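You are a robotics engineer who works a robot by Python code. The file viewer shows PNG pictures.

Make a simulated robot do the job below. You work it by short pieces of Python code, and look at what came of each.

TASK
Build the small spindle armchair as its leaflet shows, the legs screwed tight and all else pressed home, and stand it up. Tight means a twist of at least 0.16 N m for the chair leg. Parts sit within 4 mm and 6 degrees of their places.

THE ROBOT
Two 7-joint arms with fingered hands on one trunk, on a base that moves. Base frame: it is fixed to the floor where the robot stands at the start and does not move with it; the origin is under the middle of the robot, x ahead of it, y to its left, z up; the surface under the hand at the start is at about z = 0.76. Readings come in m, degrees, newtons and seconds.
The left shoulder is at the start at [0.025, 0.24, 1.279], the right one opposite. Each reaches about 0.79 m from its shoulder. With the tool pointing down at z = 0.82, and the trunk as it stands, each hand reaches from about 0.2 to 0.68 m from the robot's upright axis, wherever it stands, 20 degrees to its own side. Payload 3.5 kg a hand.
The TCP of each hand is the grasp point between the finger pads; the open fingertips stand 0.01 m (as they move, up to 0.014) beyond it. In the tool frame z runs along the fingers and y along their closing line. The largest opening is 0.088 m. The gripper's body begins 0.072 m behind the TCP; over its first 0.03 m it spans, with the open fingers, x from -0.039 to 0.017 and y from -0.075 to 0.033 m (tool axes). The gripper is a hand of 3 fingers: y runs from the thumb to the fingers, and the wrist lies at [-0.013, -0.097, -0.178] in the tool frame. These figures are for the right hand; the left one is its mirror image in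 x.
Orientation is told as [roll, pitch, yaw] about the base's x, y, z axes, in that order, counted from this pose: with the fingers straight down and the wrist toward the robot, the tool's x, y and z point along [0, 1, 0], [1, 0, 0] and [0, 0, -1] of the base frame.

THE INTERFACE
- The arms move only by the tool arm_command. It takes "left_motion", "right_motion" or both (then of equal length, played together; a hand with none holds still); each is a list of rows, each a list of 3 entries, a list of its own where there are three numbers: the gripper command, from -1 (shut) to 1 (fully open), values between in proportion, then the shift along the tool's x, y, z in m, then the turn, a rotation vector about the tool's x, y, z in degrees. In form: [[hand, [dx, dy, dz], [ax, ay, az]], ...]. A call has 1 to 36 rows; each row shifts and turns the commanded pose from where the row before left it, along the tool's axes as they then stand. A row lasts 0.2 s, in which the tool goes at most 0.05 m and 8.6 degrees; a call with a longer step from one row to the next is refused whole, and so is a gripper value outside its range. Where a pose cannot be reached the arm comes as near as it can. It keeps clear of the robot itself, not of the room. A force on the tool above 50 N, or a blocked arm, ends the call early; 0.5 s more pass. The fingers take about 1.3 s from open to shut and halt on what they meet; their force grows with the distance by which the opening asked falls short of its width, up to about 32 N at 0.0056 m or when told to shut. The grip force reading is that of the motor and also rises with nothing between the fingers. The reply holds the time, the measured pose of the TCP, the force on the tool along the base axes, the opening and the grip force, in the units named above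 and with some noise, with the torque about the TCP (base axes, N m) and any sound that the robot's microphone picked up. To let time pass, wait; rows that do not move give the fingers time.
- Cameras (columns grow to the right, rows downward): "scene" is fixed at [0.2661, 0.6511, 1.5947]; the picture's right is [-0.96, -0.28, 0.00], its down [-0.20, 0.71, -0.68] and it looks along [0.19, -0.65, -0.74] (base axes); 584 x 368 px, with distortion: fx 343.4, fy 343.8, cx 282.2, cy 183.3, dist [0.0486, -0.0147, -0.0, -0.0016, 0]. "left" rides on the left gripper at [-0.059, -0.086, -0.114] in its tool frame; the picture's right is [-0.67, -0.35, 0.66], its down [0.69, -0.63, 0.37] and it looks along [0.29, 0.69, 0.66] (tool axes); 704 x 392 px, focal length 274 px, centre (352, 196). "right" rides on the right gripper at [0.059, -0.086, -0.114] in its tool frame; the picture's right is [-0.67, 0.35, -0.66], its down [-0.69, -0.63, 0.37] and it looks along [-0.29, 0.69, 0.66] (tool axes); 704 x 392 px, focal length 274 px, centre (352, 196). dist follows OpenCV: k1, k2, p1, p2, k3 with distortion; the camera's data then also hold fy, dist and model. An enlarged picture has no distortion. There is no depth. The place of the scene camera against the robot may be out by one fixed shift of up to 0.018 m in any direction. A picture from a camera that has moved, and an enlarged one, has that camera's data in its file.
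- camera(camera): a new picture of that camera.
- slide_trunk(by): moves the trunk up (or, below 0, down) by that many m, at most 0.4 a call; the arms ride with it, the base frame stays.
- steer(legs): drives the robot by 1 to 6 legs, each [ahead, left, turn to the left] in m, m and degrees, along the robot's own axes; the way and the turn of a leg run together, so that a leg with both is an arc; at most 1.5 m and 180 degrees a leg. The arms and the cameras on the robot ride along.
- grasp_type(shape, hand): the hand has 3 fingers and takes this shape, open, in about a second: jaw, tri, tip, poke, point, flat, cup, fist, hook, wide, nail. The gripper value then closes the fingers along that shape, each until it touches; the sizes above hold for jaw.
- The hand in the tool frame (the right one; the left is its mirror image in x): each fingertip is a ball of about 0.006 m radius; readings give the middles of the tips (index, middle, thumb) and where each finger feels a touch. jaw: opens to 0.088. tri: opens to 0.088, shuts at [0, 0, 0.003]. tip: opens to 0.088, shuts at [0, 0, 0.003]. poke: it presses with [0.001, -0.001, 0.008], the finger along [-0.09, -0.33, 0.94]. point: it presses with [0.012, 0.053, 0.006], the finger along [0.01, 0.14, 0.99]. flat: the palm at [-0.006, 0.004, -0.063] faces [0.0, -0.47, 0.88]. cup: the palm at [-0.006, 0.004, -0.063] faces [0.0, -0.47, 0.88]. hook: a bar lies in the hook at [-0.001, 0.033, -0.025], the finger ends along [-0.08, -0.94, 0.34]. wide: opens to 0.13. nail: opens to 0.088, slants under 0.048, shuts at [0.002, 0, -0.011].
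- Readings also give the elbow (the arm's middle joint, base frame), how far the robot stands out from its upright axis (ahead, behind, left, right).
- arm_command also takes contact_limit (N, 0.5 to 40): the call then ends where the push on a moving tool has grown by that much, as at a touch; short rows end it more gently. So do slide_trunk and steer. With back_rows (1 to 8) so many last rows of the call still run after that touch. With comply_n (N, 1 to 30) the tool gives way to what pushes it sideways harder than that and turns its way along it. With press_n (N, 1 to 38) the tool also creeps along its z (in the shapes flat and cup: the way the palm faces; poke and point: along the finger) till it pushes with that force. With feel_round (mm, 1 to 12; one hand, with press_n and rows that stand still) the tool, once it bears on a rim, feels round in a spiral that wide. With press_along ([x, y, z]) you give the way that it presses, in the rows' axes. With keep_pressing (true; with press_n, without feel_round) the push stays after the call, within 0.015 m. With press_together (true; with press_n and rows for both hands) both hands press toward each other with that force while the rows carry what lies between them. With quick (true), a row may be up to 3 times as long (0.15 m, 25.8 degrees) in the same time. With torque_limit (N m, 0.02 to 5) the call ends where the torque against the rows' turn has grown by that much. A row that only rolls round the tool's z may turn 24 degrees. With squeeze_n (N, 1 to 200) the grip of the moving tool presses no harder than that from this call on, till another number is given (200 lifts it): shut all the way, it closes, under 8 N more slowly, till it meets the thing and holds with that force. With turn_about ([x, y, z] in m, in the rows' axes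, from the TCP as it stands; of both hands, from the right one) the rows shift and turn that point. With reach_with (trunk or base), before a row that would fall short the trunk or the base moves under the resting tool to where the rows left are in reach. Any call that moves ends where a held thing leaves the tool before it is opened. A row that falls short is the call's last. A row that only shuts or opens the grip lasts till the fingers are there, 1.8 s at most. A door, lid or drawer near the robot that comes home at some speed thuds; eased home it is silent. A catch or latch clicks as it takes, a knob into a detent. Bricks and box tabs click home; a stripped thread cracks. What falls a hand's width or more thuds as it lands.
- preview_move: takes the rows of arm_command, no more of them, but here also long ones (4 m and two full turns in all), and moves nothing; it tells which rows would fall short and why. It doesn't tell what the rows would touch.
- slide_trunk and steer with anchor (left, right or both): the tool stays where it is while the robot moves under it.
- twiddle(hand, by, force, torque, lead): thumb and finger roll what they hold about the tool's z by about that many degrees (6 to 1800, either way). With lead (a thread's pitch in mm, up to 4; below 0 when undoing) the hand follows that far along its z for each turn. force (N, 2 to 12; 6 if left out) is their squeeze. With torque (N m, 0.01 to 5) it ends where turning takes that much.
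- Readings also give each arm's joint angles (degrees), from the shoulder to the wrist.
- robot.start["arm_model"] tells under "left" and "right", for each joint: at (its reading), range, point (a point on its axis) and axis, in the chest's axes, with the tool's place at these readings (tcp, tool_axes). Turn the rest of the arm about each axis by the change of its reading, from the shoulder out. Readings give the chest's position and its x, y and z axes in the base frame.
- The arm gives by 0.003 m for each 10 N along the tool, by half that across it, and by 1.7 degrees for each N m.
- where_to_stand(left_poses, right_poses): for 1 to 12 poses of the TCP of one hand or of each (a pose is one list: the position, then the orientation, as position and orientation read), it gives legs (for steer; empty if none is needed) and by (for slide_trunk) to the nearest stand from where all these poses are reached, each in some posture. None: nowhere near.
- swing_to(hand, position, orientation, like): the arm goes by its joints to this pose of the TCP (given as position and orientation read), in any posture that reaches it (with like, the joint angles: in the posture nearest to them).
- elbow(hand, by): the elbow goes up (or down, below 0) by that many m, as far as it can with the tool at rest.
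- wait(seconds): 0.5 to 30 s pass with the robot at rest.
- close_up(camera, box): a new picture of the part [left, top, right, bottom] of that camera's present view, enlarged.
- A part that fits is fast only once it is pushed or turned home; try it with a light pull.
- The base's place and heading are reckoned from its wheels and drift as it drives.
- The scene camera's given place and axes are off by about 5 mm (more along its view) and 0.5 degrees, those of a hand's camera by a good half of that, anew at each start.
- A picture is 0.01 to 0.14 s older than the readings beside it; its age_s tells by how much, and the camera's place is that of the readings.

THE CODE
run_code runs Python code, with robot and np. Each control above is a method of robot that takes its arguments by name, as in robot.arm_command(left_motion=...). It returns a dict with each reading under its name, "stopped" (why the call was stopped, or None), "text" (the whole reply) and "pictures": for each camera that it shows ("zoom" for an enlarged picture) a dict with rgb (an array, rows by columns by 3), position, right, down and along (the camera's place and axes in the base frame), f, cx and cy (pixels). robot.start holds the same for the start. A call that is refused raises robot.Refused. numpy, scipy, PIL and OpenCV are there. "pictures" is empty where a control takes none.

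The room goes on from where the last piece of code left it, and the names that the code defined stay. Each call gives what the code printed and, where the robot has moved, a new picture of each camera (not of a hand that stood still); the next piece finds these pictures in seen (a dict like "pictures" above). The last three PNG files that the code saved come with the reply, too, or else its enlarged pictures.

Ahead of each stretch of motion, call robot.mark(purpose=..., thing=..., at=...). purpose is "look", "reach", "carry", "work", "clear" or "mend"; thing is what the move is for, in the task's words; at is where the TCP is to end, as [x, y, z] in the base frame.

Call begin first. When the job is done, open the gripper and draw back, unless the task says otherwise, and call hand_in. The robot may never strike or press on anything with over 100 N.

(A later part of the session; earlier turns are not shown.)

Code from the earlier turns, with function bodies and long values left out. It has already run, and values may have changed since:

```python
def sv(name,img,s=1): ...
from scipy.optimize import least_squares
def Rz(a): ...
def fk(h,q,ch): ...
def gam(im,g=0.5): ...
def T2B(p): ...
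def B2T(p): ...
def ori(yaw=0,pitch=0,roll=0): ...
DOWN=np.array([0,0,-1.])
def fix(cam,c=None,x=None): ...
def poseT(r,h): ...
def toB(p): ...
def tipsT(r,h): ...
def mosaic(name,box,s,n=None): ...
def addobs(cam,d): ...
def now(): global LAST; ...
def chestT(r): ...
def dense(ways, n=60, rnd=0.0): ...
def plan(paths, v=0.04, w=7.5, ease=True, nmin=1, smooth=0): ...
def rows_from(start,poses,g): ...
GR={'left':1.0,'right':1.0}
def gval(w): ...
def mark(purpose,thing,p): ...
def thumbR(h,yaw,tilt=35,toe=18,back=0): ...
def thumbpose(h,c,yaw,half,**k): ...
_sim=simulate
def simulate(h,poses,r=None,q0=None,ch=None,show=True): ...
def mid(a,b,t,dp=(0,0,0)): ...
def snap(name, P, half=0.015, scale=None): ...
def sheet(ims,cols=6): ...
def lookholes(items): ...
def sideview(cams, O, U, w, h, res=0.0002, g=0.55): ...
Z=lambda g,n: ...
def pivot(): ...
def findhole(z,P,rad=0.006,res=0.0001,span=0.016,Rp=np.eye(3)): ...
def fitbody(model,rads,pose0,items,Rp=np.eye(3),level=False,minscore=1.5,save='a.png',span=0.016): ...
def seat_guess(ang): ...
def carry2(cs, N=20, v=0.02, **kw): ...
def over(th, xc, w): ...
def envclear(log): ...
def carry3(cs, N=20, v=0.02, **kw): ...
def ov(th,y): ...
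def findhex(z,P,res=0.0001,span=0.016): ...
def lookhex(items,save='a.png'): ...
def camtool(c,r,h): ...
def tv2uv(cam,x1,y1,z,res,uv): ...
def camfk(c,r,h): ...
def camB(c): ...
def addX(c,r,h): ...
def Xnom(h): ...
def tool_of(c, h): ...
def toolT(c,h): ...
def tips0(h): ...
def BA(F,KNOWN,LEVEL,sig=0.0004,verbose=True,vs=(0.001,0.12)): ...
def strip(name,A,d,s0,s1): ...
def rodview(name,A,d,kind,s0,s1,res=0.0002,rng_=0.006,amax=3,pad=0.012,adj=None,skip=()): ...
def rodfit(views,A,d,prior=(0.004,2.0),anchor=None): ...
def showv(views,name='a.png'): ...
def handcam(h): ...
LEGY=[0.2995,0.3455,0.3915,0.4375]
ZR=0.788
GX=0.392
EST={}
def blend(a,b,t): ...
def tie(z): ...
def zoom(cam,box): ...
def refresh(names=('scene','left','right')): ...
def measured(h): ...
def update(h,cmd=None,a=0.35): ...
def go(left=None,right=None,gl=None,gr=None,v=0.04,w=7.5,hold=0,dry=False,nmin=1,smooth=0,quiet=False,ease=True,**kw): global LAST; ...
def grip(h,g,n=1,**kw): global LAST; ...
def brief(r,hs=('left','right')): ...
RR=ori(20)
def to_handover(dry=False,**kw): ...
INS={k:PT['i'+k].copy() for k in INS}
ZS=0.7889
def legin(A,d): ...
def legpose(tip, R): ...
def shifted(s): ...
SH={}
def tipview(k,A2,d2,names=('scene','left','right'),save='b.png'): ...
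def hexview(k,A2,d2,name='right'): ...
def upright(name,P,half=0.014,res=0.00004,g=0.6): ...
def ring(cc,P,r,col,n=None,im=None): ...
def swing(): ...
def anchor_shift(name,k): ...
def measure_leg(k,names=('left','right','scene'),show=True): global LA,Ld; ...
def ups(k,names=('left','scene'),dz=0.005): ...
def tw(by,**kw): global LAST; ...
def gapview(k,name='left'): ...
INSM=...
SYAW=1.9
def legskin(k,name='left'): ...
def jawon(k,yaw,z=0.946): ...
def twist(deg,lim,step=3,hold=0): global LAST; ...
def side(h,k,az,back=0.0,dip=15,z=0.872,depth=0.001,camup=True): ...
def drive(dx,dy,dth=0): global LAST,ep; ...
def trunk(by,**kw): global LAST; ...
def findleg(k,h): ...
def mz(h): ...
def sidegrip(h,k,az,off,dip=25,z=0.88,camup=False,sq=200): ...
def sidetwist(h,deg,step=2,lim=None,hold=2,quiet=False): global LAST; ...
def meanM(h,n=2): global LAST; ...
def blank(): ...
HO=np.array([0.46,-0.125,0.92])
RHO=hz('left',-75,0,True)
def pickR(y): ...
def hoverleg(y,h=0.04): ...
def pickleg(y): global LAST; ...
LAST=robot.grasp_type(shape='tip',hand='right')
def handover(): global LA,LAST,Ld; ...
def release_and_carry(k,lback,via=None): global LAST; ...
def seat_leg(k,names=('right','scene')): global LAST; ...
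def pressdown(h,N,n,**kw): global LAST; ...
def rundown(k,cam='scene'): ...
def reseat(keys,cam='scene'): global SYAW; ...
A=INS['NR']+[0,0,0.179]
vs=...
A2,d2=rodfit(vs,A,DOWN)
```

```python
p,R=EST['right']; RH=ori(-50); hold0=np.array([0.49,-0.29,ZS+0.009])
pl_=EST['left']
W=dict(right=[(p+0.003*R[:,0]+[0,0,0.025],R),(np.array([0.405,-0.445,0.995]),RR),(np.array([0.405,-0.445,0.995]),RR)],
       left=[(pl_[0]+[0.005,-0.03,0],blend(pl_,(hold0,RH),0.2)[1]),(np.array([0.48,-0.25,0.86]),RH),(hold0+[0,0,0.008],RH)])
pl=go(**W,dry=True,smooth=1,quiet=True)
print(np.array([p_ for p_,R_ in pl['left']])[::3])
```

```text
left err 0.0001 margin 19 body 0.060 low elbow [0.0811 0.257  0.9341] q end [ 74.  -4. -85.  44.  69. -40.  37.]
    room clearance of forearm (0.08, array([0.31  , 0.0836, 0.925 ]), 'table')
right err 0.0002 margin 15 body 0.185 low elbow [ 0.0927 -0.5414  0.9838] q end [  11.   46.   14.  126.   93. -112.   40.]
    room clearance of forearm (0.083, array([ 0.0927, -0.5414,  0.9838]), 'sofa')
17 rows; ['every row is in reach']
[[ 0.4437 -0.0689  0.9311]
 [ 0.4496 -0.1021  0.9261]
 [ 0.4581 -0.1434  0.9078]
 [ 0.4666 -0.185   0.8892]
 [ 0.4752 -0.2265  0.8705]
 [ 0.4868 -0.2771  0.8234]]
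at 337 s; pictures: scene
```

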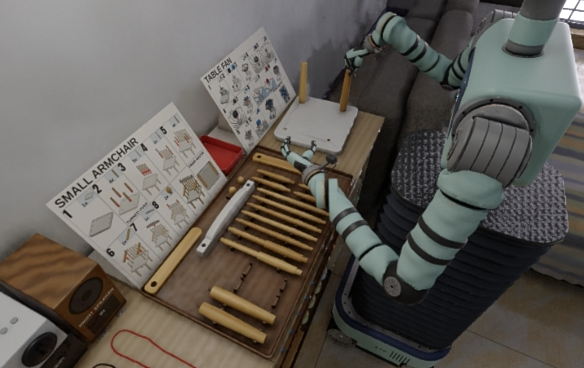

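```python
hold0=np.array([0.495,-0.283,ZS+0.009])
W['left'][-1]=(hold0+[0,0,0.006],RH); W['left'][1]=(np.array([0.485,-0.25,0.85]),RH)
mark('mend','seat',hold0)
r=go(**W,gl=0.7,gr=lambda t:-1 if t<0.35 else gval(0.045),smooth=1)
pressdown('left',12,6)
def slide_seat(cx,cy,yaw,N=14):
    p,R=EST['left']; c=np.mean(list(INS.values()),0); M=Rz(yaw-SYAW); t=np.array([cx,cy,ZS])+M@(p-c)
    mark('carry','seat',t); go(left=[(t,M@R)],v=0.008,w=1.5,hold=1,press_n=N,press_along=[float(x) for x in R.T@DOWN],keep_pressing=True)
    for k in INS: INS[k]=np.array([cx,cy,ZS])+M@(INS[k]-c)
if not LAST['stopped']: slide_seat(0.478,-0.342,0)
```

```text
t 341.3 stopped: None | trunk [-0.284, 0.17]
  left T [ 0.496  -0.2835  0.8048] rpy [ -0.   -0.1 -50.1] F [ 0.7  0.  -0.2] M [-0.01 -0.    0.  ] w 0.0749 grip 0.0 q [73, -3, -83, 46, 68, -41, 36]
  right T [ 0.4058 -0.4464  0.9932] rpy [ 0.2  0.  19.7] F [ 0.1 -0.2  0.5] M [ 0.01 -0.03  0.  ] w 0.0447 grip 0.0 q [10, 46, 14, 126, 93, -112, 41]
   off target left [ 0.5 -0.5  1.3] mm [ 0. -0. -0.] elbow [0.3021 0.0287 1.0863]
   off target right [ 0.8 -1.3 -0.9] mm [ 0.2  0.1 -0.3] elbow [ 0.0939 -0.5664  1.008 ]
t 342.8 stopped: None | trunk [-0.284, 0.17]
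  left T [ 0.4958 -0.2847  0.7934] rpy [  0.1  -0.7 -49.9] F [-0.5  1.2 12.5] mean [0.02 0.42 6.29] M [-0.19 -0.24  0.03] w 0.0736 grip 0.0 q [72, -5, -83, 42, 68, -38, 33]
     touch [None, [0.0078, 0.0448, 0.009], [-0.0019, -0.048, 0.008]]
   went mm [  0.3  -1.5 -10.2]
t 344.7 stopped: None | trunk [-0.284, 0.17]
  left T [ 0.4725 -0.2629  0.7948] rpy [  0.1  -0.4 -53.5] F [ 0.4 -0.8  8. ] M [-0.26 -0.26 -0.06] w 0.0821 grip 0.1 q [70, 4, -84, 58, 62, -42, 40]
     touch [None, [0.0079, 0.0459, 0.0088], None]
  + left_still pressing with 14
   off target left [0.6 0.4 1.3] mm [ 0.1  0.1 -0.2] elbow [0.3087 0.0649 1.0777]
at 345 s; pictures: scene, right, left
```

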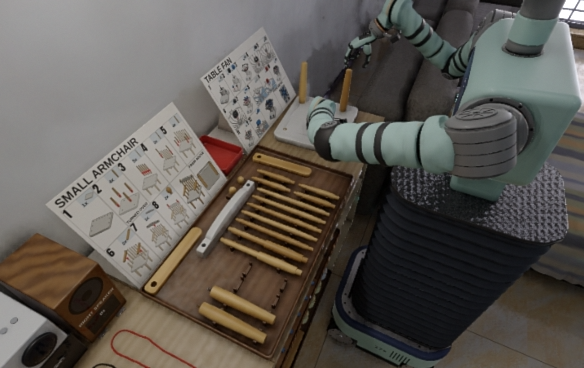

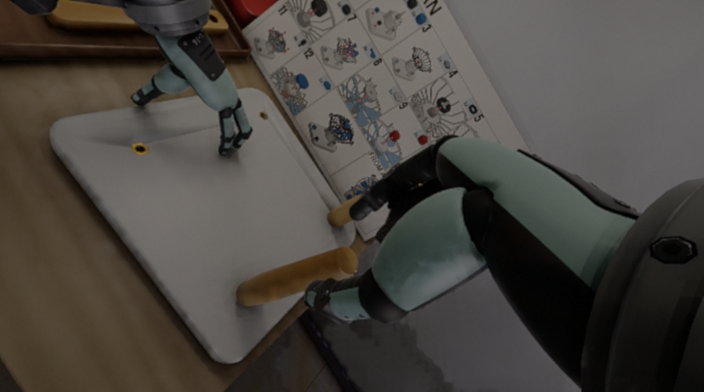

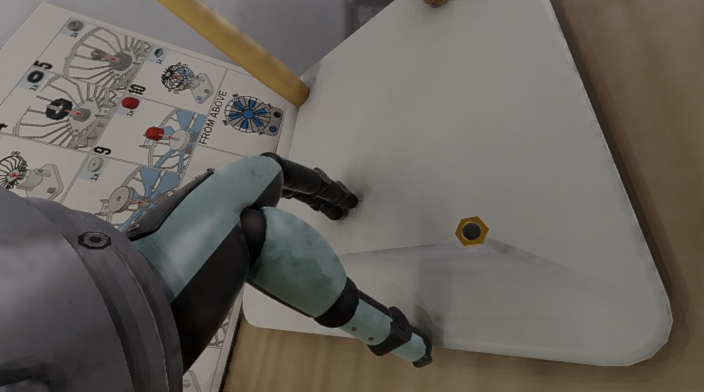

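```python
INS={'FL':np.array([0.5861,-0.263,ZS]),'FR':np.array([0.5972,-0.4521,ZS]),'NL':np.array([0.4164,-0.2731,ZS]),'NR':np.array([0.4275,-0.4621,ZS])}; SYAW=3.38
reseat(['FL','NL'],cam='right'); print(INS)
LAST=robot.wait(seconds=0.5); brief(LAST,['left']); print(LAST['left_fingertips'],tipsT(LAST,'left'))
refresh(); z=snap('left',tipsT(LAST,'left')[2],half=0.03); z2=snap('right',tipsT(LAST,'left')[1],half=0.06); sv('a.png',np.hstack([gam(z['rgb'],0.6),gam(z2['rgb'],0.6)]))
```

```text
seat [ 0.5069 -0.3624  3.9173] from ['FL', 'NL'] res mm 0.4 moved {'FR': [1.0, 1.0], 'NL': [-0.7, -0.6]}
{'FL': array([ 0.5853, -0.2621,  0.7889]), 'FR': array([ 0.5982, -0.4511,  0.7889]), 'NL': array([ 0.4157, -0.2737,  0.7889]), 'NR': array([ 0.4286, -0.4627,  0.7889])}
t 345.3 stopped: None | trunk [-0.284, 0.17]
  left T [ 0.4714 -0.2639  0.7937] rpy [  0.1  -1.  -53.3] F [ 0.3  0.8 13.4] mean [-0.13 -0.24 10.16] M [-0.23 -0.25  0.02] w 0.076 grip 0.3 q [70, 4, -84, 58, 61, -41, 40]
     touch [[-0.0053, 0.0438, 0.0094], [0.0081, 0.0462, 0.0096], [0.0009, -0.0456, 0.0076]]
  + left_still pressing with 14
[[-0.0048, 0.0439, 0.004], [0.0087, 0.045, 0.0019], [0.0001, -0.0463, 0.0016]] [[ 0.4938 -0.302   0.7905]
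 [ 0.5052 -0.2948  0.7926]
 [ 0.4438 -0.2267  0.7913]]
at 345 s; pictures: scene, a.png
```

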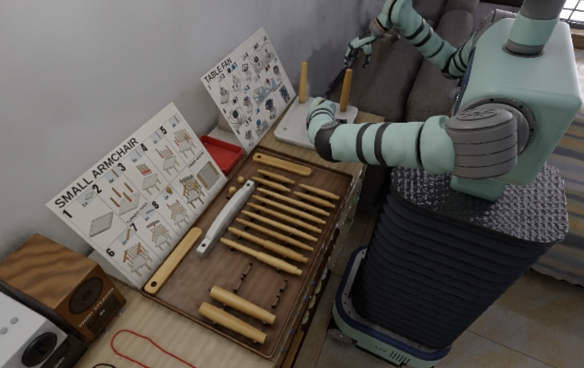

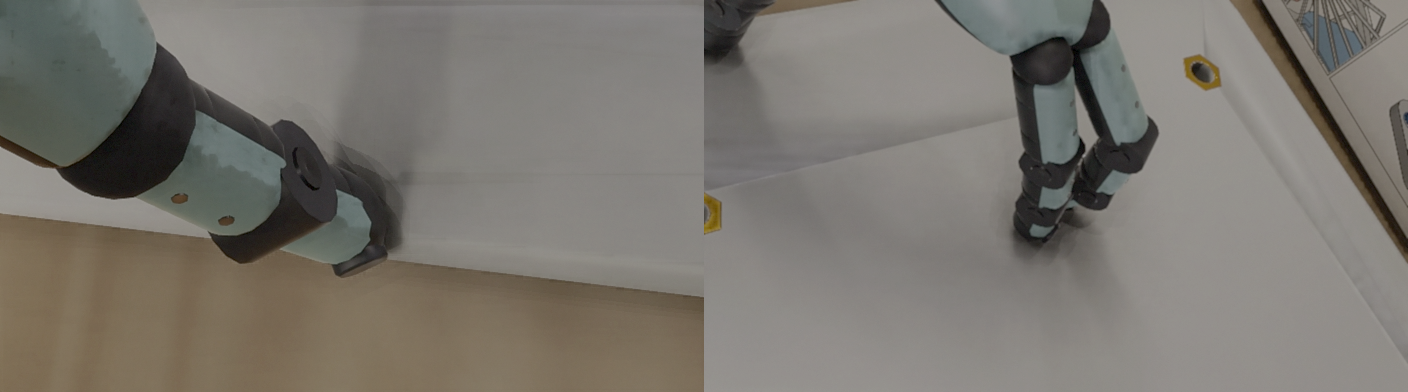

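```python
def centre_on(k,z,yaw=20):
    refresh(('right','scene')); A=INS[k]+[0,0,0.178]; v=rodview('right',A,DOWN,'leg',0.01,0.165,amax=2); off=v['n']*(v['a']+v['b']*(0.01-v['sm']))
    print('top seen off by',np.round(off*1000,1),'score',round(v['score'],1),'tilt',round(np.degrees(v['b']),1)); R=ori(yaw); t=np.r_[(INS[k]+off)[:2],z]-R@[0,0.001,0]
    mark('work','chair leg',t); go(right=[(t+[0,0,0.025],R),(t,R)],gr=gval(0.036),v=0.015,quiet=True)
centre_on('NR',0.955)
refresh(); g0=gapview('NR','scene'); g1=gapview('NR','left')
tw(360,lead=1.5,force=9)
refresh(); sv('a.png',np.vstack([np.hstack([g0,gapview('NR','scene')]),np.hstack([g1,gapview('NR','left')])]),0.8)
```

```text
top seen off by [0.3 0.8 0. ] score 6.0 tilt 0.1
Traceback (most recent call last):
  File "code84", line 7, in <module>
    refresh(); g0=gapview('NR','scene'); g1=gapview('NR','left')
                                            ~~~~~~~^^^^^^^^^^^^^
  File "code59", line 7, in gapview
    cc=upright(name,INS[k]+[0,0,0.008],half=0.018,res=0.00007)
  File "code55", line 3, in upright
    z=snap(name,P,half=half*1.2); c=shifted(SH.get(name,0))(fix(z)); v=unit(P-c['position']); a=unit(np.cross(v,[0,0,1.])); b=np.cross(v,a); n=int(2*half/res)
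                                                            ~~~^^^
  File "code15", line 8, in fix
    if cam.get('fixed'): return cam
       ^^^^^^^
AttributeError: 'NoneType' object has no attribute 'get'
at 348 s; pictures: scene, right, 820_zoom.png, 827_zoom.png
```

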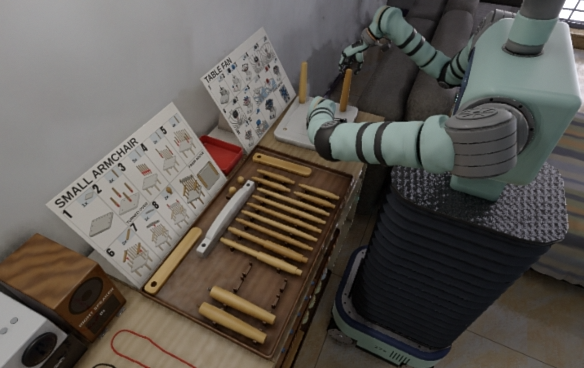

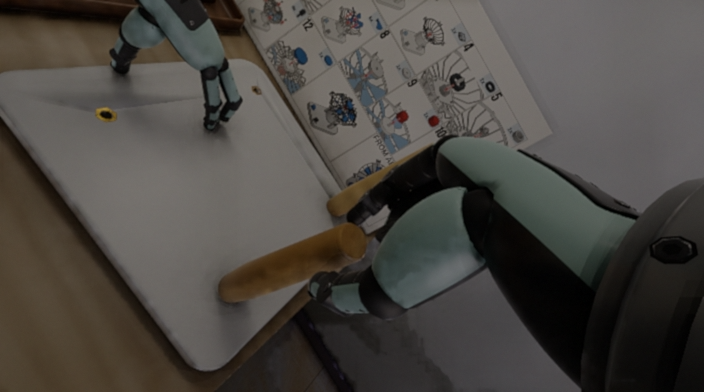

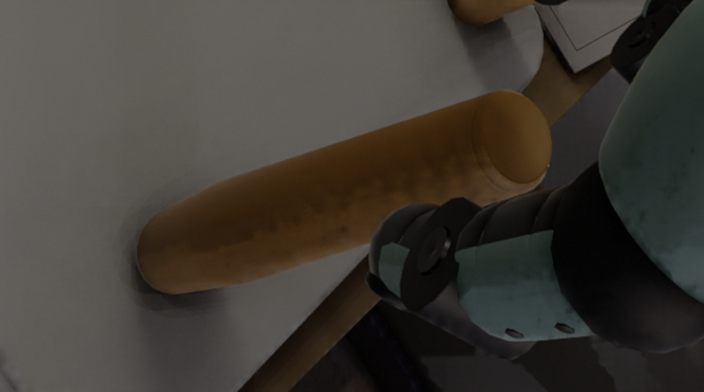

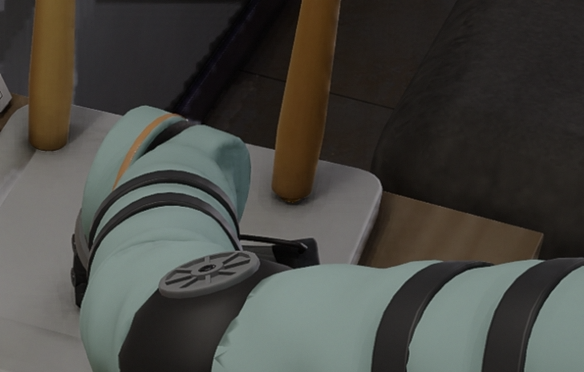

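```python
SH['scene']=np.zeros(3)
refresh(); g0=gapview('NR','scene')
tw(360,lead=1.5,force=9)
refresh(); sv('a.png',np.hstack([g0,gapview('NR','scene')]))
```

```text
t 368.7 stopped: None | trunk [-0.284, 0.17]
  right T [ 0.428  -0.4643  0.9529] rpy [-0.2 -0.1 20.1] F [0.1 0.4 0.1] mean [0.86 0.68 0.08] M [-0.03  0.01  0.  ] w 0.0267 grip 0.0 q [11, 40, 14, 118, 85, -107, 28]
  + left_still pressing with 14
  + fingers rolled 359.0
  + strokes 9
     tips [[0.0032, 0.0181, 0.003], [-0.0066, -0.002, -0.0448], [-0.0043, -0.0193, 0.0025]]
at 369 s; pictures: scene, right, a.png
```

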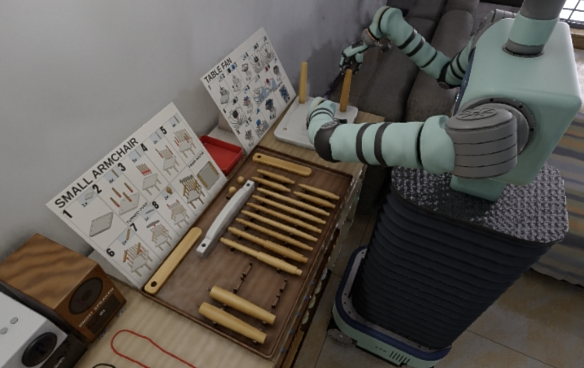

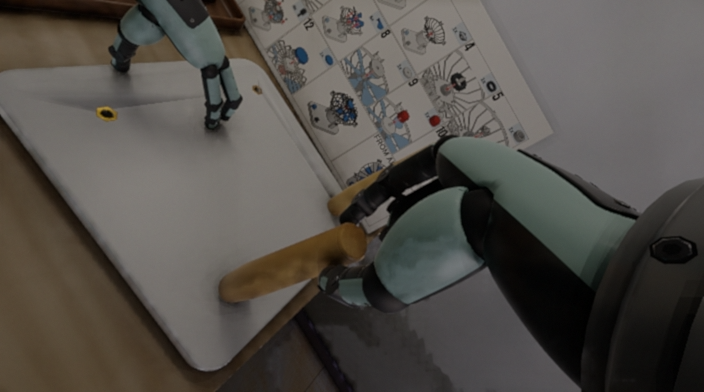

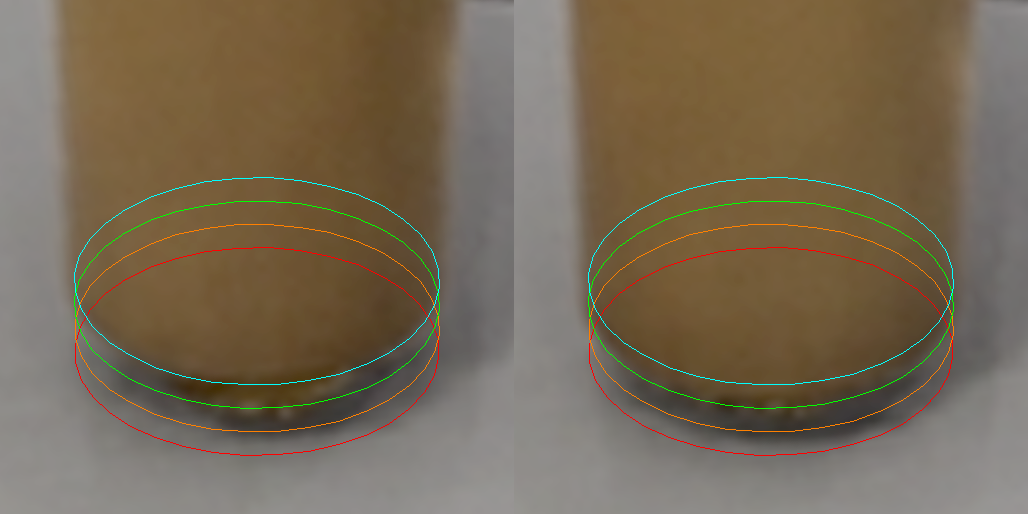

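```python
g0=gapview('NR','scene')
tw(1200,lead=1.5,force=9)
refresh(); sv('a.png',np.hstack([g0,gapview('NR','scene')]))
```

```text
t 435.1 stopped: the grip shut on nothing | trunk [-0.285, 0.17]
  right T [ 0.4327 -0.4667  0.9484] rpy [-0.3 -0.2 20.2] F [ 3.8 -2.1 -1.3] mean [ 3.75 -3.27 -0.15] M [ 0.   -0.01 -0.03] w 0.0022 grip 8.9 q [11, 39, 14, 116, 84, -107, 26]
     touch [[0.0085, -0.0054, 0.0018], None, None]
  + left_still pressing with 14
  + fingers rolled 1156.0
  + strokes 29
     tips [[0.0083, -0.0022, 0.0018], [-0.0084, -0.0012, -0.0489], [-0.001, -0.0057, 0.0005]]
at 435 s; pictures: scene, right, left, a.png
```

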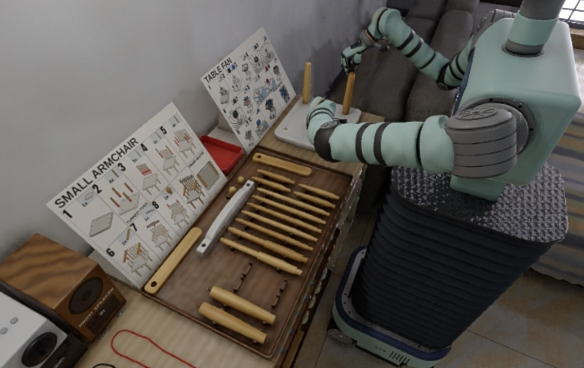

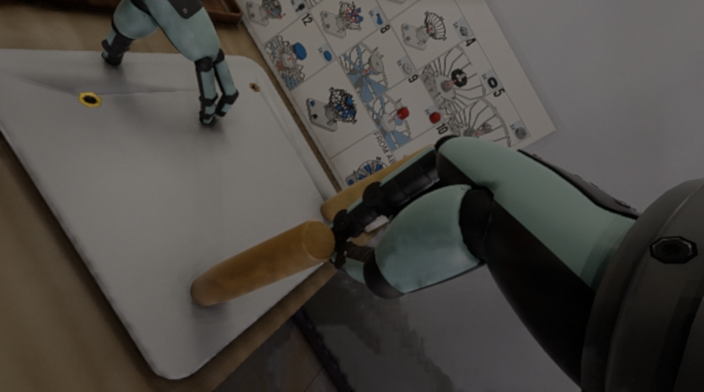

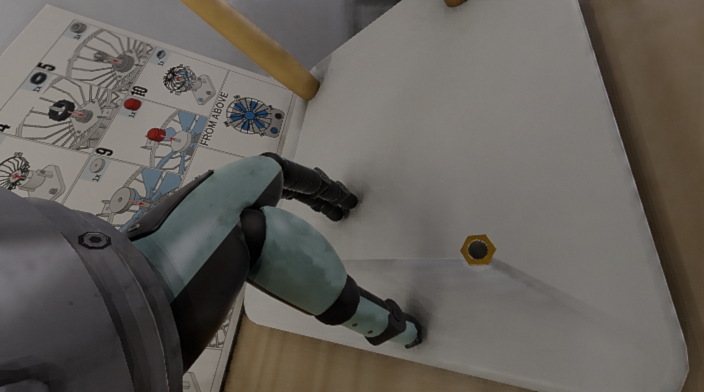

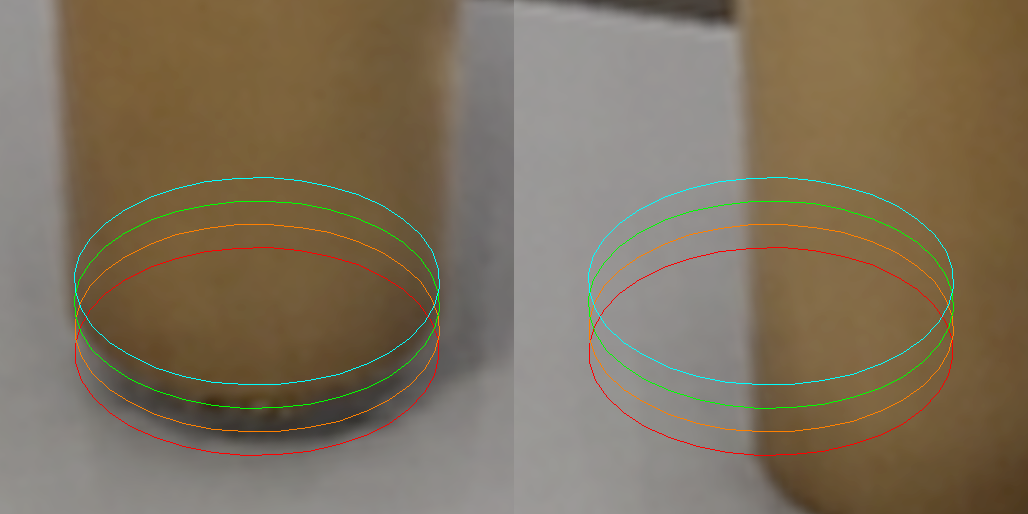

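```python
p,R=EST['right']; update('left'); pl_,Rl=EST['left']; hv=hoverleg(LEGY[2])
mark('clear','seat',pl_+[0,0,0.05])
r=go(right=[(p-0.004*R[:,0]+[0,0,0.004],R),(p-0.006*R[:,0]+[0,0,0.045],R)],left=[(pl_+[0,0,0.01],Rl),(pl_+[0,0.015,0.06],Rl)],gr=gval(0.004),v=0.02,quiet=True)
LAST=robot.grasp_type(shape='jaw',hand='right'); GR['right']=1.0; update('right')
reseat(['FL','NL'],cam='right'); print(INS)
refresh(); sv('a.png',gapview('NR','scene'))
def plan_side_right(k,az0=-8):
    p,R=EST['right']; pre=side('right',k,az0,0.055,dip=25,z=0.88,camup=False); m=blend((p,R),pre,0.55); m=(np.r_[INS[k][:2]+[-0.06,0.005],0.975],m[1]); return m,pre
m,pre=plan_side_right('NR',-10)
pl=go(right=[m,pre]+[side('right','NR',-10-a,dip=25,z=0.88,camup=False) for a in (0,20,40)],dry=True,smooth=1,quiet=True)
q,log=_sim('right',pl['right'],show=False); print(np.array([l[3] for l in log])[::3])
```

```text
seat [ 0.4996 -0.3602  0.0526] from ['FL', 'NL'] res mm 0.2 moved {'FR': [-13.5, -3.7], 'NL': [-1.1, 8.2]}
{'FL': array([ 0.5845, -0.2654,  0.7889]), 'FR': array([ 0.5847, -0.4548,  0.7889]), 'NL': array([ 0.4145, -0.2656,  0.7889]), 'NR': array([ 0.4147, -0.455 ,  0.7889])}
right err 0.0000 margin 3 body -0.029 low elbow [-0.0231 -0.3549  0.9089] q end [ -9. -20.  21. 125.  31. -47. -95.]
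    room clearance of forearm (0.075, array([ 0.0474, -0.5245,  0.9613]), 'sofa')
20 rows; ['every row is in reach']
[[ 0.105  -0.5566  0.9986]
 [ 0.0474 -0.5245  0.9613]
 [-0.0204 -0.4761  0.9377]
 [-0.0576 -0.4292  0.929 ]
 [-0.0461 -0.4188  0.9228]
 [-0.0231 -0.3549  0.9089]
 [-0.0027 -0.2548  0.9202]]
at 438 s; pictures: scene, right, left, a.png
```

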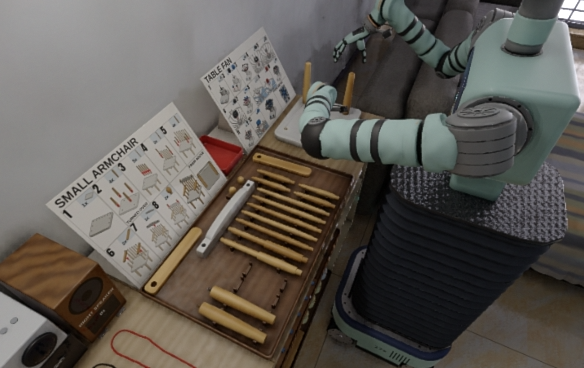

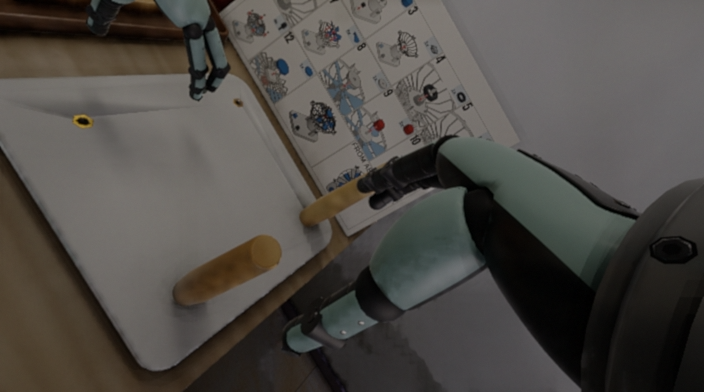

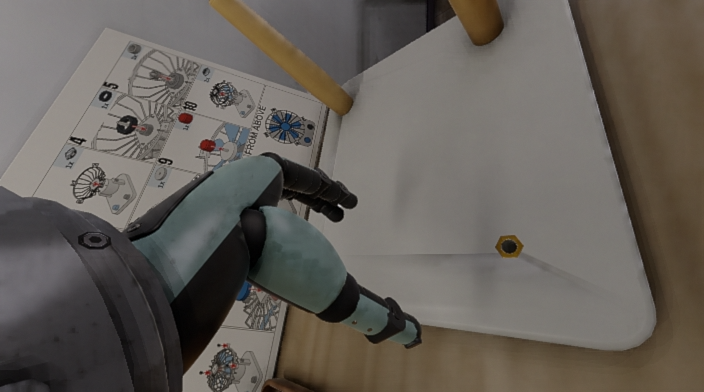

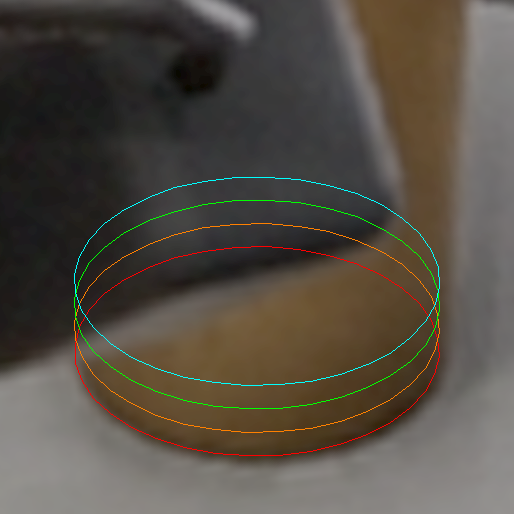

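```python
az0=0; m,pre=plan_side_right('NR',az0); pl_=EST['left']
W=dict(right=[m,pre,pre],left=[(np.array([0.45,-0.08,0.90]),blend(pl_,hv,0.4)[1]),(hv[0]+[0,-0.03,0.05],hv[1]),hv])
pl=go(**W,dry=True,smooth=1,quiet=True)
mark('reach','chair leg',side('right','NR',az0,dip=25,z=0.88,camup=False)[0])
r=go(**W,gl=gval(0.036),gr=gval(0.055),smooth=1)
assert not LAST['stopped']
off=findleg('NR','right')
def tighten(h,k,az,off,camup=False,dip=25,z=0.88,maxdeg=44):
    mark('work','chair leg',side(h,k,az,dip=dip,z=z,camup=camup)[0]); sidegrip(h,k,az,off,dip=dip,z=z,camup=camup); tot=0; m_=mz(h)
    while tot<maxdeg and not LAST['stopped']:
        d=8 if m_<0.07 else 4; m_=sidetwist(h,d); tot+=d
        if m_>0.225:
            m_=meanM(h)
            if m_>0.225: break
    return m_
print(tighten('right','NR',az0,off), B2T(LAST['right_elbow']))
```

```text
left err 0.0001 margin 3 body 0.107 low elbow [0.3338 0.1189 1.109 ] q end [ 40.  74. -62.  56. 161. -89. -92.]
    room clearance of forearm (0.161, array([0.4045, 0.4883, 1.0059]), 'table')
right err 0.0000 margin 6 body 0.120 low elbow [-0.0387 -0.4218  0.9217] q end [ -13.   12.   32.  119.  109.  -89. -111.]
    room clearance of forearm (0.075, array([ 0.05  , -0.5243,  0.9613]), 'sofa')
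21 rows; ['every row is in reach']
t 443.0 stopped: None | trunk [-0.285, 0.17]
  left T [0.3913 0.3937 0.8266] rpy [ -0.4   0.2 -89.9] F [0.5 0.6 0.6] M [-0.03 -0.01  0.  ] w 0.0367 grip 0.1 q [36, 72, -54, 56, 156, -92, -89]
  right T [ 0.3628 -0.454   0.905 ] rpy [-65.1   0.1  90. ] F [ 0.5 -0.3  0.1] M [0.01 0.02 0.  ] w 0.0552 grip 0.1 q [-14, 13, 31, 119, 110, -88, -112]
   off target left [-0.2  1.4 -0.6] mm [0.2 0.3 0. ] elbow [0.16   0.3998 1.1313]
   off target right [-1.   1.6  2.2] mm [-0.  -0.1  0. ] elbow [-0.047  -0.4277  0.9277]
leg seen off by [ 0. -0.  0.] dr -0.18
t 446.3 stopped: None | trunk [-0.285, 0.17]
  right T [ 0.412  -0.4546  0.881 ] rpy [-65.1   0.   89.9] F [0.4 0.2 1.2] mean [0.03 0.25 0.2 ] M [ 0.06  0.07 -0.09] w 0.0156 grip 32.4 q [-6, 13, 29, 109, 105, -85, -115]
     touch [[0.0052, 0.0131, 0.0033], [-0.0068, 0.0122, 0.0027], [0.0007, -0.0128, 0.0028]]
     tips [[0.0053, 0.0147, 0.0029], [-0.0067, 0.0148, 0.0043], [0.001, -0.0164, 0.0021]]
turned 7.6 Mz 0.16 F [3.1 2.4 0.5] grip 32.5 tips [[0.0053, 0.0147, 0.0029], [-0.0074, 0.014, 0.0029], [-0.0009, -0.017, 0.0032]]  []
turned 4.0 Mz 0.20 F [3.1 1.8 0.9] grip 32.3 tips [[0.0053, 0.0137, 0.0042], [-0.0074, 0.014, 0.0029], [-0.0009, -0.017, 0.0032]]  []
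turned 3.6 Mz 0.20 F [ 2.9  1.7 -0.2] grip 32.3 tips [[0.0053, 0.0137, 0.0042], [-0.0074, 0.014, 0.0029], [-0.0009, -0.017, 0.0032]]  []
turned 4.2 Mz 0.27 F [ 3.5  1.8 -0.1] grip 32.4 tips [[0.0053, 0.0137, 0.0042], [-0.0074, 0.014, 0.0029], [-0.0009, -0.017, 0.0032]]  []
Mz [0.27 0.26 0.24] F [ 2.9  2.7 -0.3]
0.25666666666666665 [-0.0412 -0.4209  0.9213]
at 451 s; pictures: scene, right, left, a.png
```

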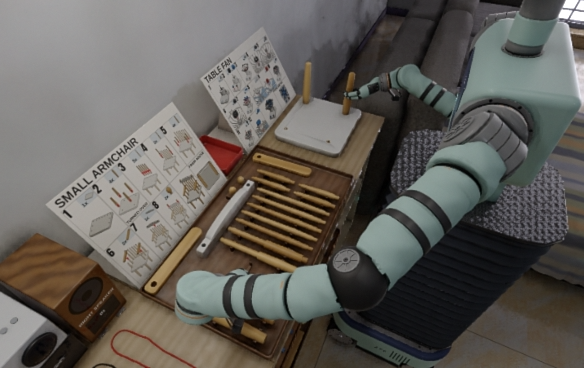

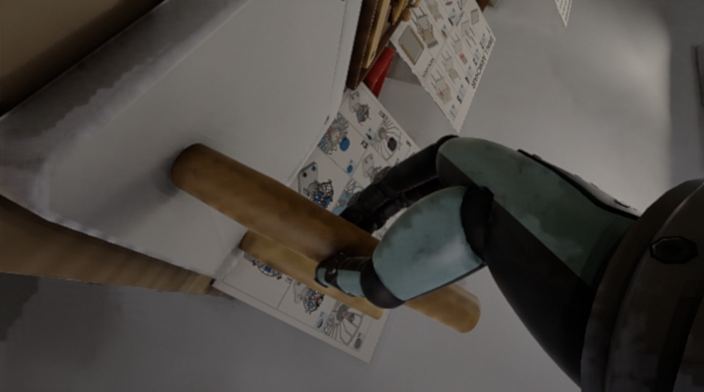

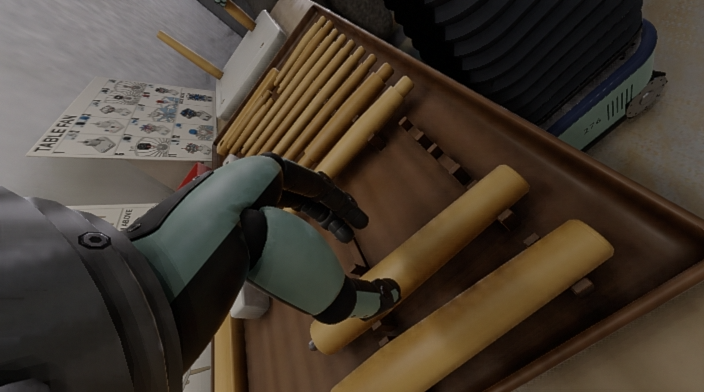

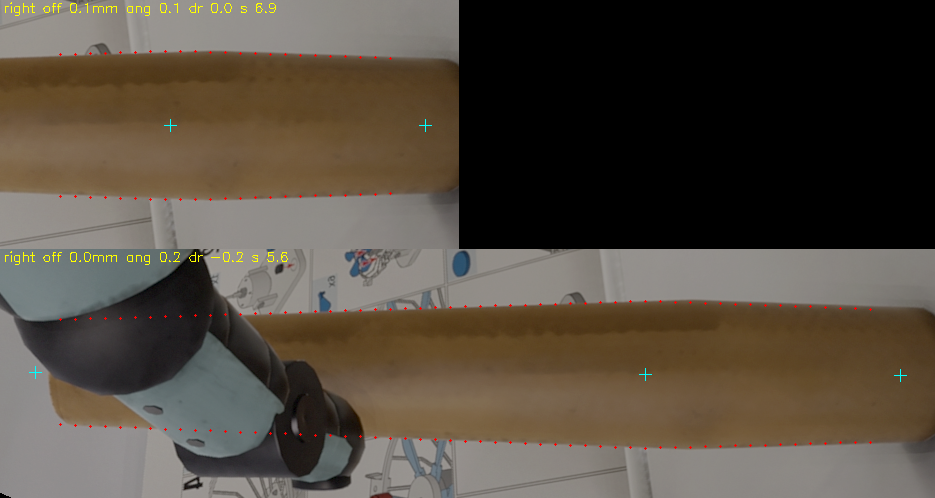

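```python
p,R=EST['right']; mark('clear','chair leg',p-0.055*R[:,2])
grip('right',gval(0.06)); update('right'); p,R=EST['right']; wait_R=(np.array([0.46,-0.22,1.05]),RR)
W=dict(right=[(p-0.055*R[:,2],R),(np.array([0.37,-0.39,1.01]),blend((p,R),wait_R,0.4)[1]),wait_R])
pl=go(**W,dry=True,smooth=1,quiet=True)
r=go(**W,smooth=1); assert not LAST['stopped']
LAST=robot.grasp_type(shape='tip',hand='right'); GR['right']=1.0
reseat(['FL','NL'])
mark('reach','chair leg',[GX,LEGY[2],ZR]); pickleg(LEGY[2])
pl=to_handover(dry=True,quiet=True)
```

```text
t 453.4 stopped: None | trunk [-0.285, 0.17]
  right T [ 0.4136 -0.454   0.8807] rpy [-65.    0.2  70.4] F [-0.5  0.   0.6] mean [ 0.96  0.24 -0.08] M [-0.01 -0.01  0.07] w 0.0579 grip 0.1 q [-14, 12, 18, 119, 78, -56, -106]
     tips [[0.0056, 0.0364, 0.0031], [-0.0085, 0.0344, 0.0033], [0.0, -0.037, 0.0019]]
right err 0.0327 margin 3 body 0.108 low elbow [-0.0598 -0.412   0.9264] q end [  42.   13.   -9.  121.   87. -154.   80.]
    room clearance of forearm (0.088, array([ 0.1116, -0.5214,  0.9752]), 'sofa')
14 rows; ['right hand would fall short: row 5, 6, 7, 8, 9, 10, 11, 12, 13, 14 (row 5: joint 4 at its end (1 is at the shoulder); short by 0.013 m and 4.0 degrees; another posture of the arm reaches the last pose; with reach_with the robot looks for a place from which the rows are in reach)']
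t 454.8 stopped: None | trunk [-0.285, 0.17]
  right T [ 0.3671 -0.4133  0.9626] rpy [-50.7  -4.9  59.1] F [-1.   0.3  0.6] M [-0.04 -0.03  0.02] w 0.0585 grip 0.1 q [-16, 23, 12, 144, 57, -70, -45]
  + right hand out of reach, approached as far as the arm can row 5 (row 5: joint 4 at its end (1 is at the shoulder); short by 0.014 m and 4.0 degrees)
   off target right [ -92.9 -192.6  -86.9] mm [-36.8 -36.4  34.3] elbow [-0.053  -0.4702  0.9424]
seat [ 0.4985 -0.3606 -0.5458] from ['FL', 'NL'] res mm 0.0 moved {'FR': [-2.2, -1.2], 'NL': [-0.2, 0.5]}
leg dy mm 1.6 dr 0.06 score 7.4
t 457.0 stopped: None | trunk [-0.285, 0.17]
  left T [0.3932 0.3916 0.7887] rpy [  0.3   0.  -89.9] F [-0.1  0.2  1. ] M [-0.01 -0.   -0.03] w 0.0367 grip 0.1 q [32, 63, -42, 47, 147, -96, -90]
   off target left [ 1.3 -1.2 -0.2] mm [-0.  -0.3  0.1] elbow [0.165  0.3794 1.0917]
t 458.7 stopped: None | trunk [-0.285, 0.17]
  left T [0.393  0.3919 0.7887] rpy [  0.3   0.  -89.9] F [-0.3  0.4 -0.5] mean [ 0.03 -0.05  0.18] M [ 0.01 -0.03 -0.01] w 0.0248 grip 25.1 q [32, 63, -42, 47, 147, -96, -90]
     touch [[-0.0046, 0.0124, 0.0019], [0.0083, 0.0123, 0.0028], [0.0004, -0.0149, 0.0028]]
     tips [[-0.0049, 0.0146, 0.0028], [0.0085, 0.0152, 0.0026], [-0.0002, -0.0189, 0.0018]]
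left err 0.0001 margin 3 body 0.051 low elbow [0.1005 0.2061 0.921 ] q end [ 13.  17. -38.  98. 143.   5. -37.]
    room clearance of forearm (0.062, array([0.3203, 0.0217, 0.9074]), 'table')
right err 0.0411 margin 3 body 0.015 low elbow [ 0.1741 -0.324   0.9389] q end [  42.  -20.   -5.  113.   47. -148.   56.]
    room clearance of forearm (0.086, array([ 0.1063, -0.53  ,  0.9805]), 'sofa')
20 rows; ['right hand would fall short: row 1, 2, 3, 4, 5, 6, 7, 8, 10 (row 1: joint 4 at its end (1 is at the shoulder); short by 0.023 m and 0.0 degrees; another posture of the arm reaches the last pose; with reach_with the robot looks for a place from which the rows are in reach)']
at 460 s; pictures: scene, right, left, a.png
```

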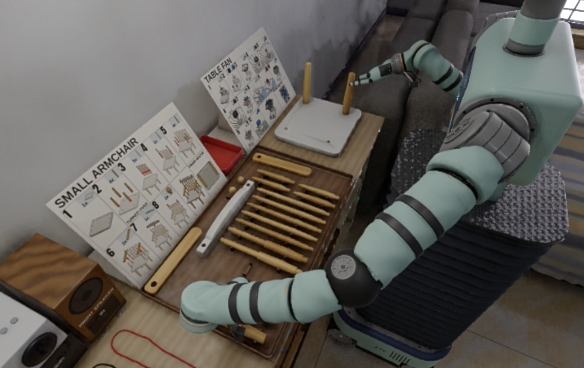

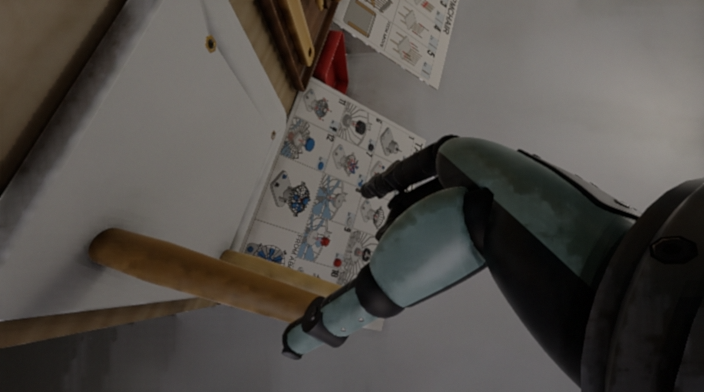

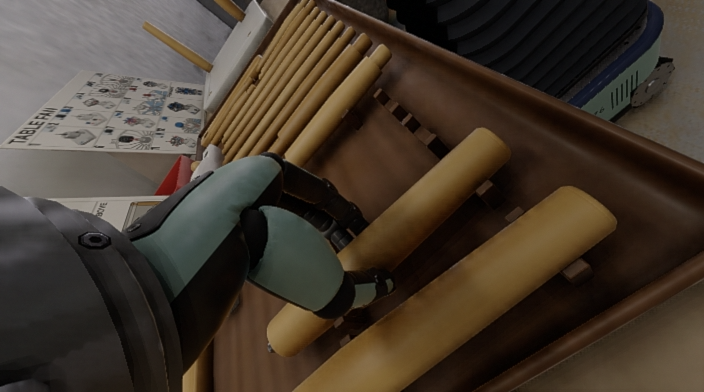

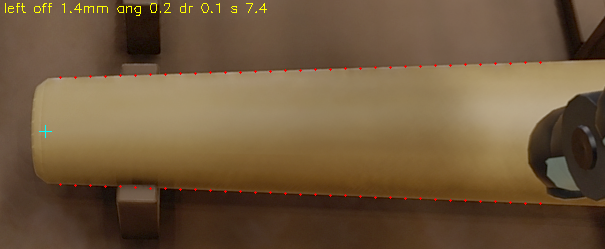

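```python
_go=go
def go(left=None,right=None,check=True,**kw):
    if check and not kw.get('dry'):
        paths={h:[EST[h]]+[(np.asarray(p,float),R) for p,R in ws] for h,ws in (('left',left),('right',right)) if ws is not None}
        pl=plan(paths,kw.get('v',0.04),kw.get('w',7.5),ease=kw.get('ease',True),smooth=kw.get('smooth',0))
        t=robot.preview_move(**{h+'_motion':rows_from(EST[h],pl[h],GR[h])[:36] for h in pl})['text']
        if 'short' in t: raise RuntimeError(t)
    return _go(left=left,right=right,**kw)
p,R=EST['right']; e=(HO+[0,0,0.13],RR)
def to_handover(dry=False,rway=None,**kw):
    p,R=EST['left']; a=(p+[0,0,0.035],R); b=blend((p+[0,0,0.125],R),(HO,RHO),0.25); c=(HO,RHO)
    pr,Rr=EST['right']; e=(HO+[0,0,0.13],RR); m=blend((pr,Rr),e,0.4); m[0][2]=max(pr[2],e[0][2])
    return go(left=[a,b,c],right=RWAY or [(np.r_[pr[:2],max(pr[2],1.01)],Rr),m,e],gr=gval(0.05),smooth=1,dry=dry,**kw)
RWAY=[(np.array([0.39,-0.375,0.975]),blend((p,R),e,0.1)[1]),(np.array([0.47,-0.29,1.01]),blend((p,R),e,0.5)[1]),e]
pl=to_handover(dry=True,quiet=True)
```

```text
left err 0.0001 margin 3 body 0.051 low elbow [0.1005 0.2061 0.921 ] q end [ 13.  17. -38.  98. 143.   5. -37.]
    room clearance of forearm (0.062, array([0.3203, 0.0217, 0.9074]), 'table')
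right err 0.0137 margin 3 body 0.018 low elbow [ 0.0676 -0.4464  0.9256] q end [  42.  -20.   -5.  113.   47. -148.   56.]
    room clearance of forearm (0.085, array([ 0.0275, -0.5011,  0.9498]), 'sofa')
20 rows; ['every row is in reach']
at 462 s; pictures: scene
```

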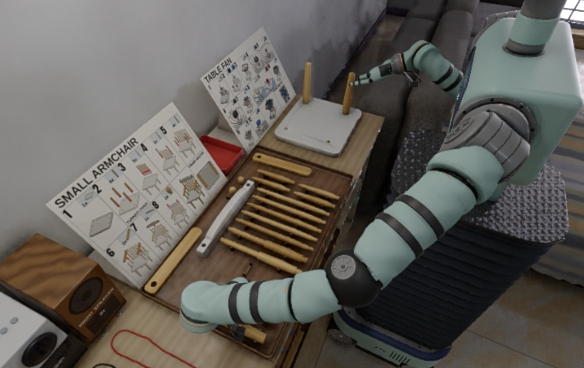

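```python
handover(); RWAY=None
```

```text
t 463.8 stopped: None | trunk [-0.285, 0.17]
  left T [0.3924 0.389  0.8086] rpy [  0.3   0.1 -89.9] F [-0.3  0.2 -0.8] M [-0.01 -0.01  0.01] w 0.0188 grip 25.2 q [31, 67, -41, 53, 148, -95, -86]
     touch [[-0.007, 0.0108, 0.0019], [0.009, 0.0125, 0.003], [0.0007, -0.0147, 0.0022]]
  right T [ 0.3785 -0.3981  0.9653] rpy [-49.3  -5.5  58.2] F [0.7 0.6 0.3] M [-0.   -0.04 -0.02] w 0.0533 grip 0.0 q [-14, 48, 0, 144, 40, -59, -17]
  + right hand out of reach, approached as far as the arm can row 1 (row 1: joint 4 at its end (1 is at the shoulder); short by 0.009 m and 1.0 degrees)
   off target left [ -68.   514.7 -110.6] mm [ 80.5 -61.6 -79.9] elbow [0.1553 0.3919 1.1037]
   off target right [ -81.6 -272.8  -83.5] mm [-35.5 -35.6  33.4] elbow [-0.0254 -0.5707  1.0093]
Traceback (most recent call last):
  File "code92", line 1, in <module>
    handover(); RWAY=None
    ~~~~~~~~^^
  File "code74", line 7, in handover
    vs[1]['sig']=0.0004
    ~~~~~^^^^^^^
TypeError: 'NoneType' object does not support item assignment
at 464 s; pictures: scene, right, left, c.png
```

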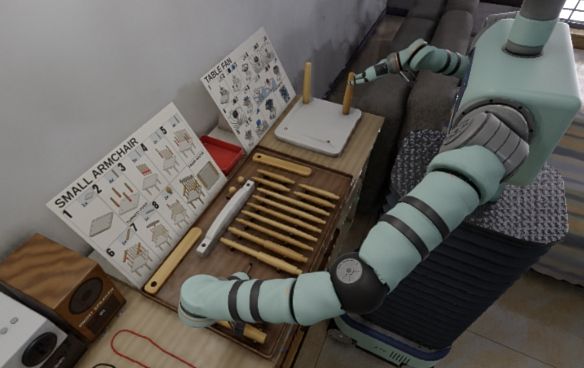

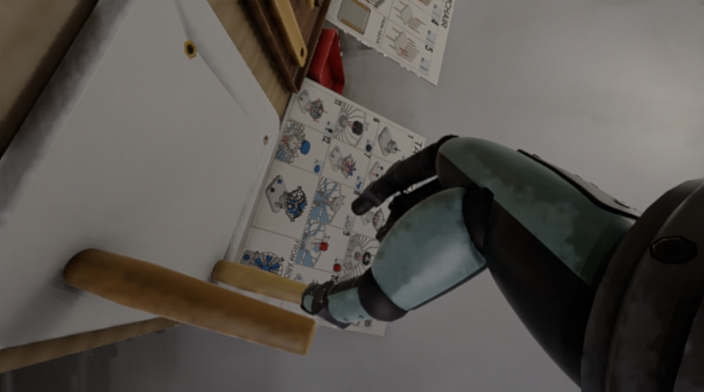

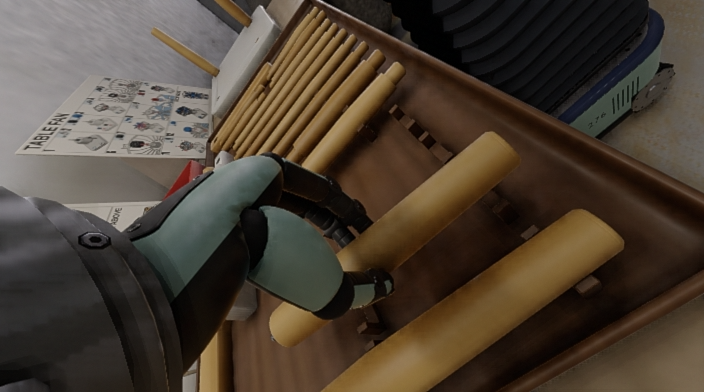

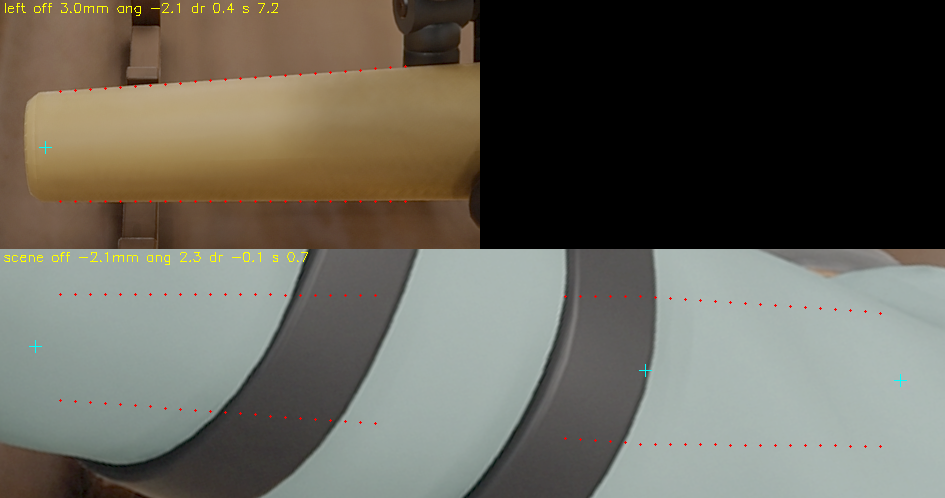

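```python
ch=chestT(LAST); q=np.array(LAST['right_joint angles']); pts=fk('right',q,ch)[2]; print(np.round(pts,3)); sh=pts[1]
WR=np.array([-0.013,-0.097,-0.178])
def sw(p,R): return np.linalg.norm(p+R@WR-sh)
pr,Rr=EST['right']; print('now',sw(pr,Rr), pr+Rr@WR, 'sh',sh)
e=(HO+[0,0,0.13],RR)
for a in [(pr+[0.03,0.02,0.0],Rr),(pr+[0.04,0.04,0.02],Rr),(pr+[0.05,0.03,0.03],Rr),(pr+[0.06,0.04,0.03],Rr)]:
    print(a[0],[round(sw(*blend((pr,Rr),a,t)),3) for t in (0.25,0.5,1)],[round(sw(*blend(a,e,t)),3) for t in (0.1,0.25,0.5,0.75,1)])
```

```text
[[ 0.031 -0.278  1.206]
 [ 0.027 -0.345  1.208]
 [ 0.003 -0.411  1.151]
 [-0.025 -0.568  1.01 ]
 [ 0.063 -0.531  1.021]
 [ 0.213 -0.424  1.083]
 [ 0.26  -0.411  1.058]]
now 0.23811160306747506 [ 0.2137 -0.4234  1.0827] sh [ 0.0268 -0.3449  1.2076]
[ 0.4084 -0.3778  0.9665] [np.float64(0.242), np.float64(0.247), np.float64(0.257)] [np.float64(0.254), np.float64(0.26), np.float64(0.29), np.float64(0.336), np.float64(0.389)]
[ 0.4184 -0.3578  0.9865] [np.float64(0.241), np.float64(0.244), np.float64(0.253)] [np.float64(0.254), np.float64(0.264), np.float64(0.296), np.float64(0.34), np.float64(0.389)]
[ 0.4284 -0.3678  0.9965] [np.float64(0.242), np.float64(0.247), np.float64(0.26)] [np.float64(0.26), np.float64(0.268), np.float64(0.299), np.float64(0.342), np.float64(0.389)]
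[ 0.4384 -0.3578  0.9965] [np.float64(0.243), np.float64(0.25), np.float64(0.267)] [np.float64(0.268), np.float64(0.276), np.float64(0.305), np.float64(0.345), np.float64(0.389)]
at 464 s; pictures: none, as the robot has not moved
```

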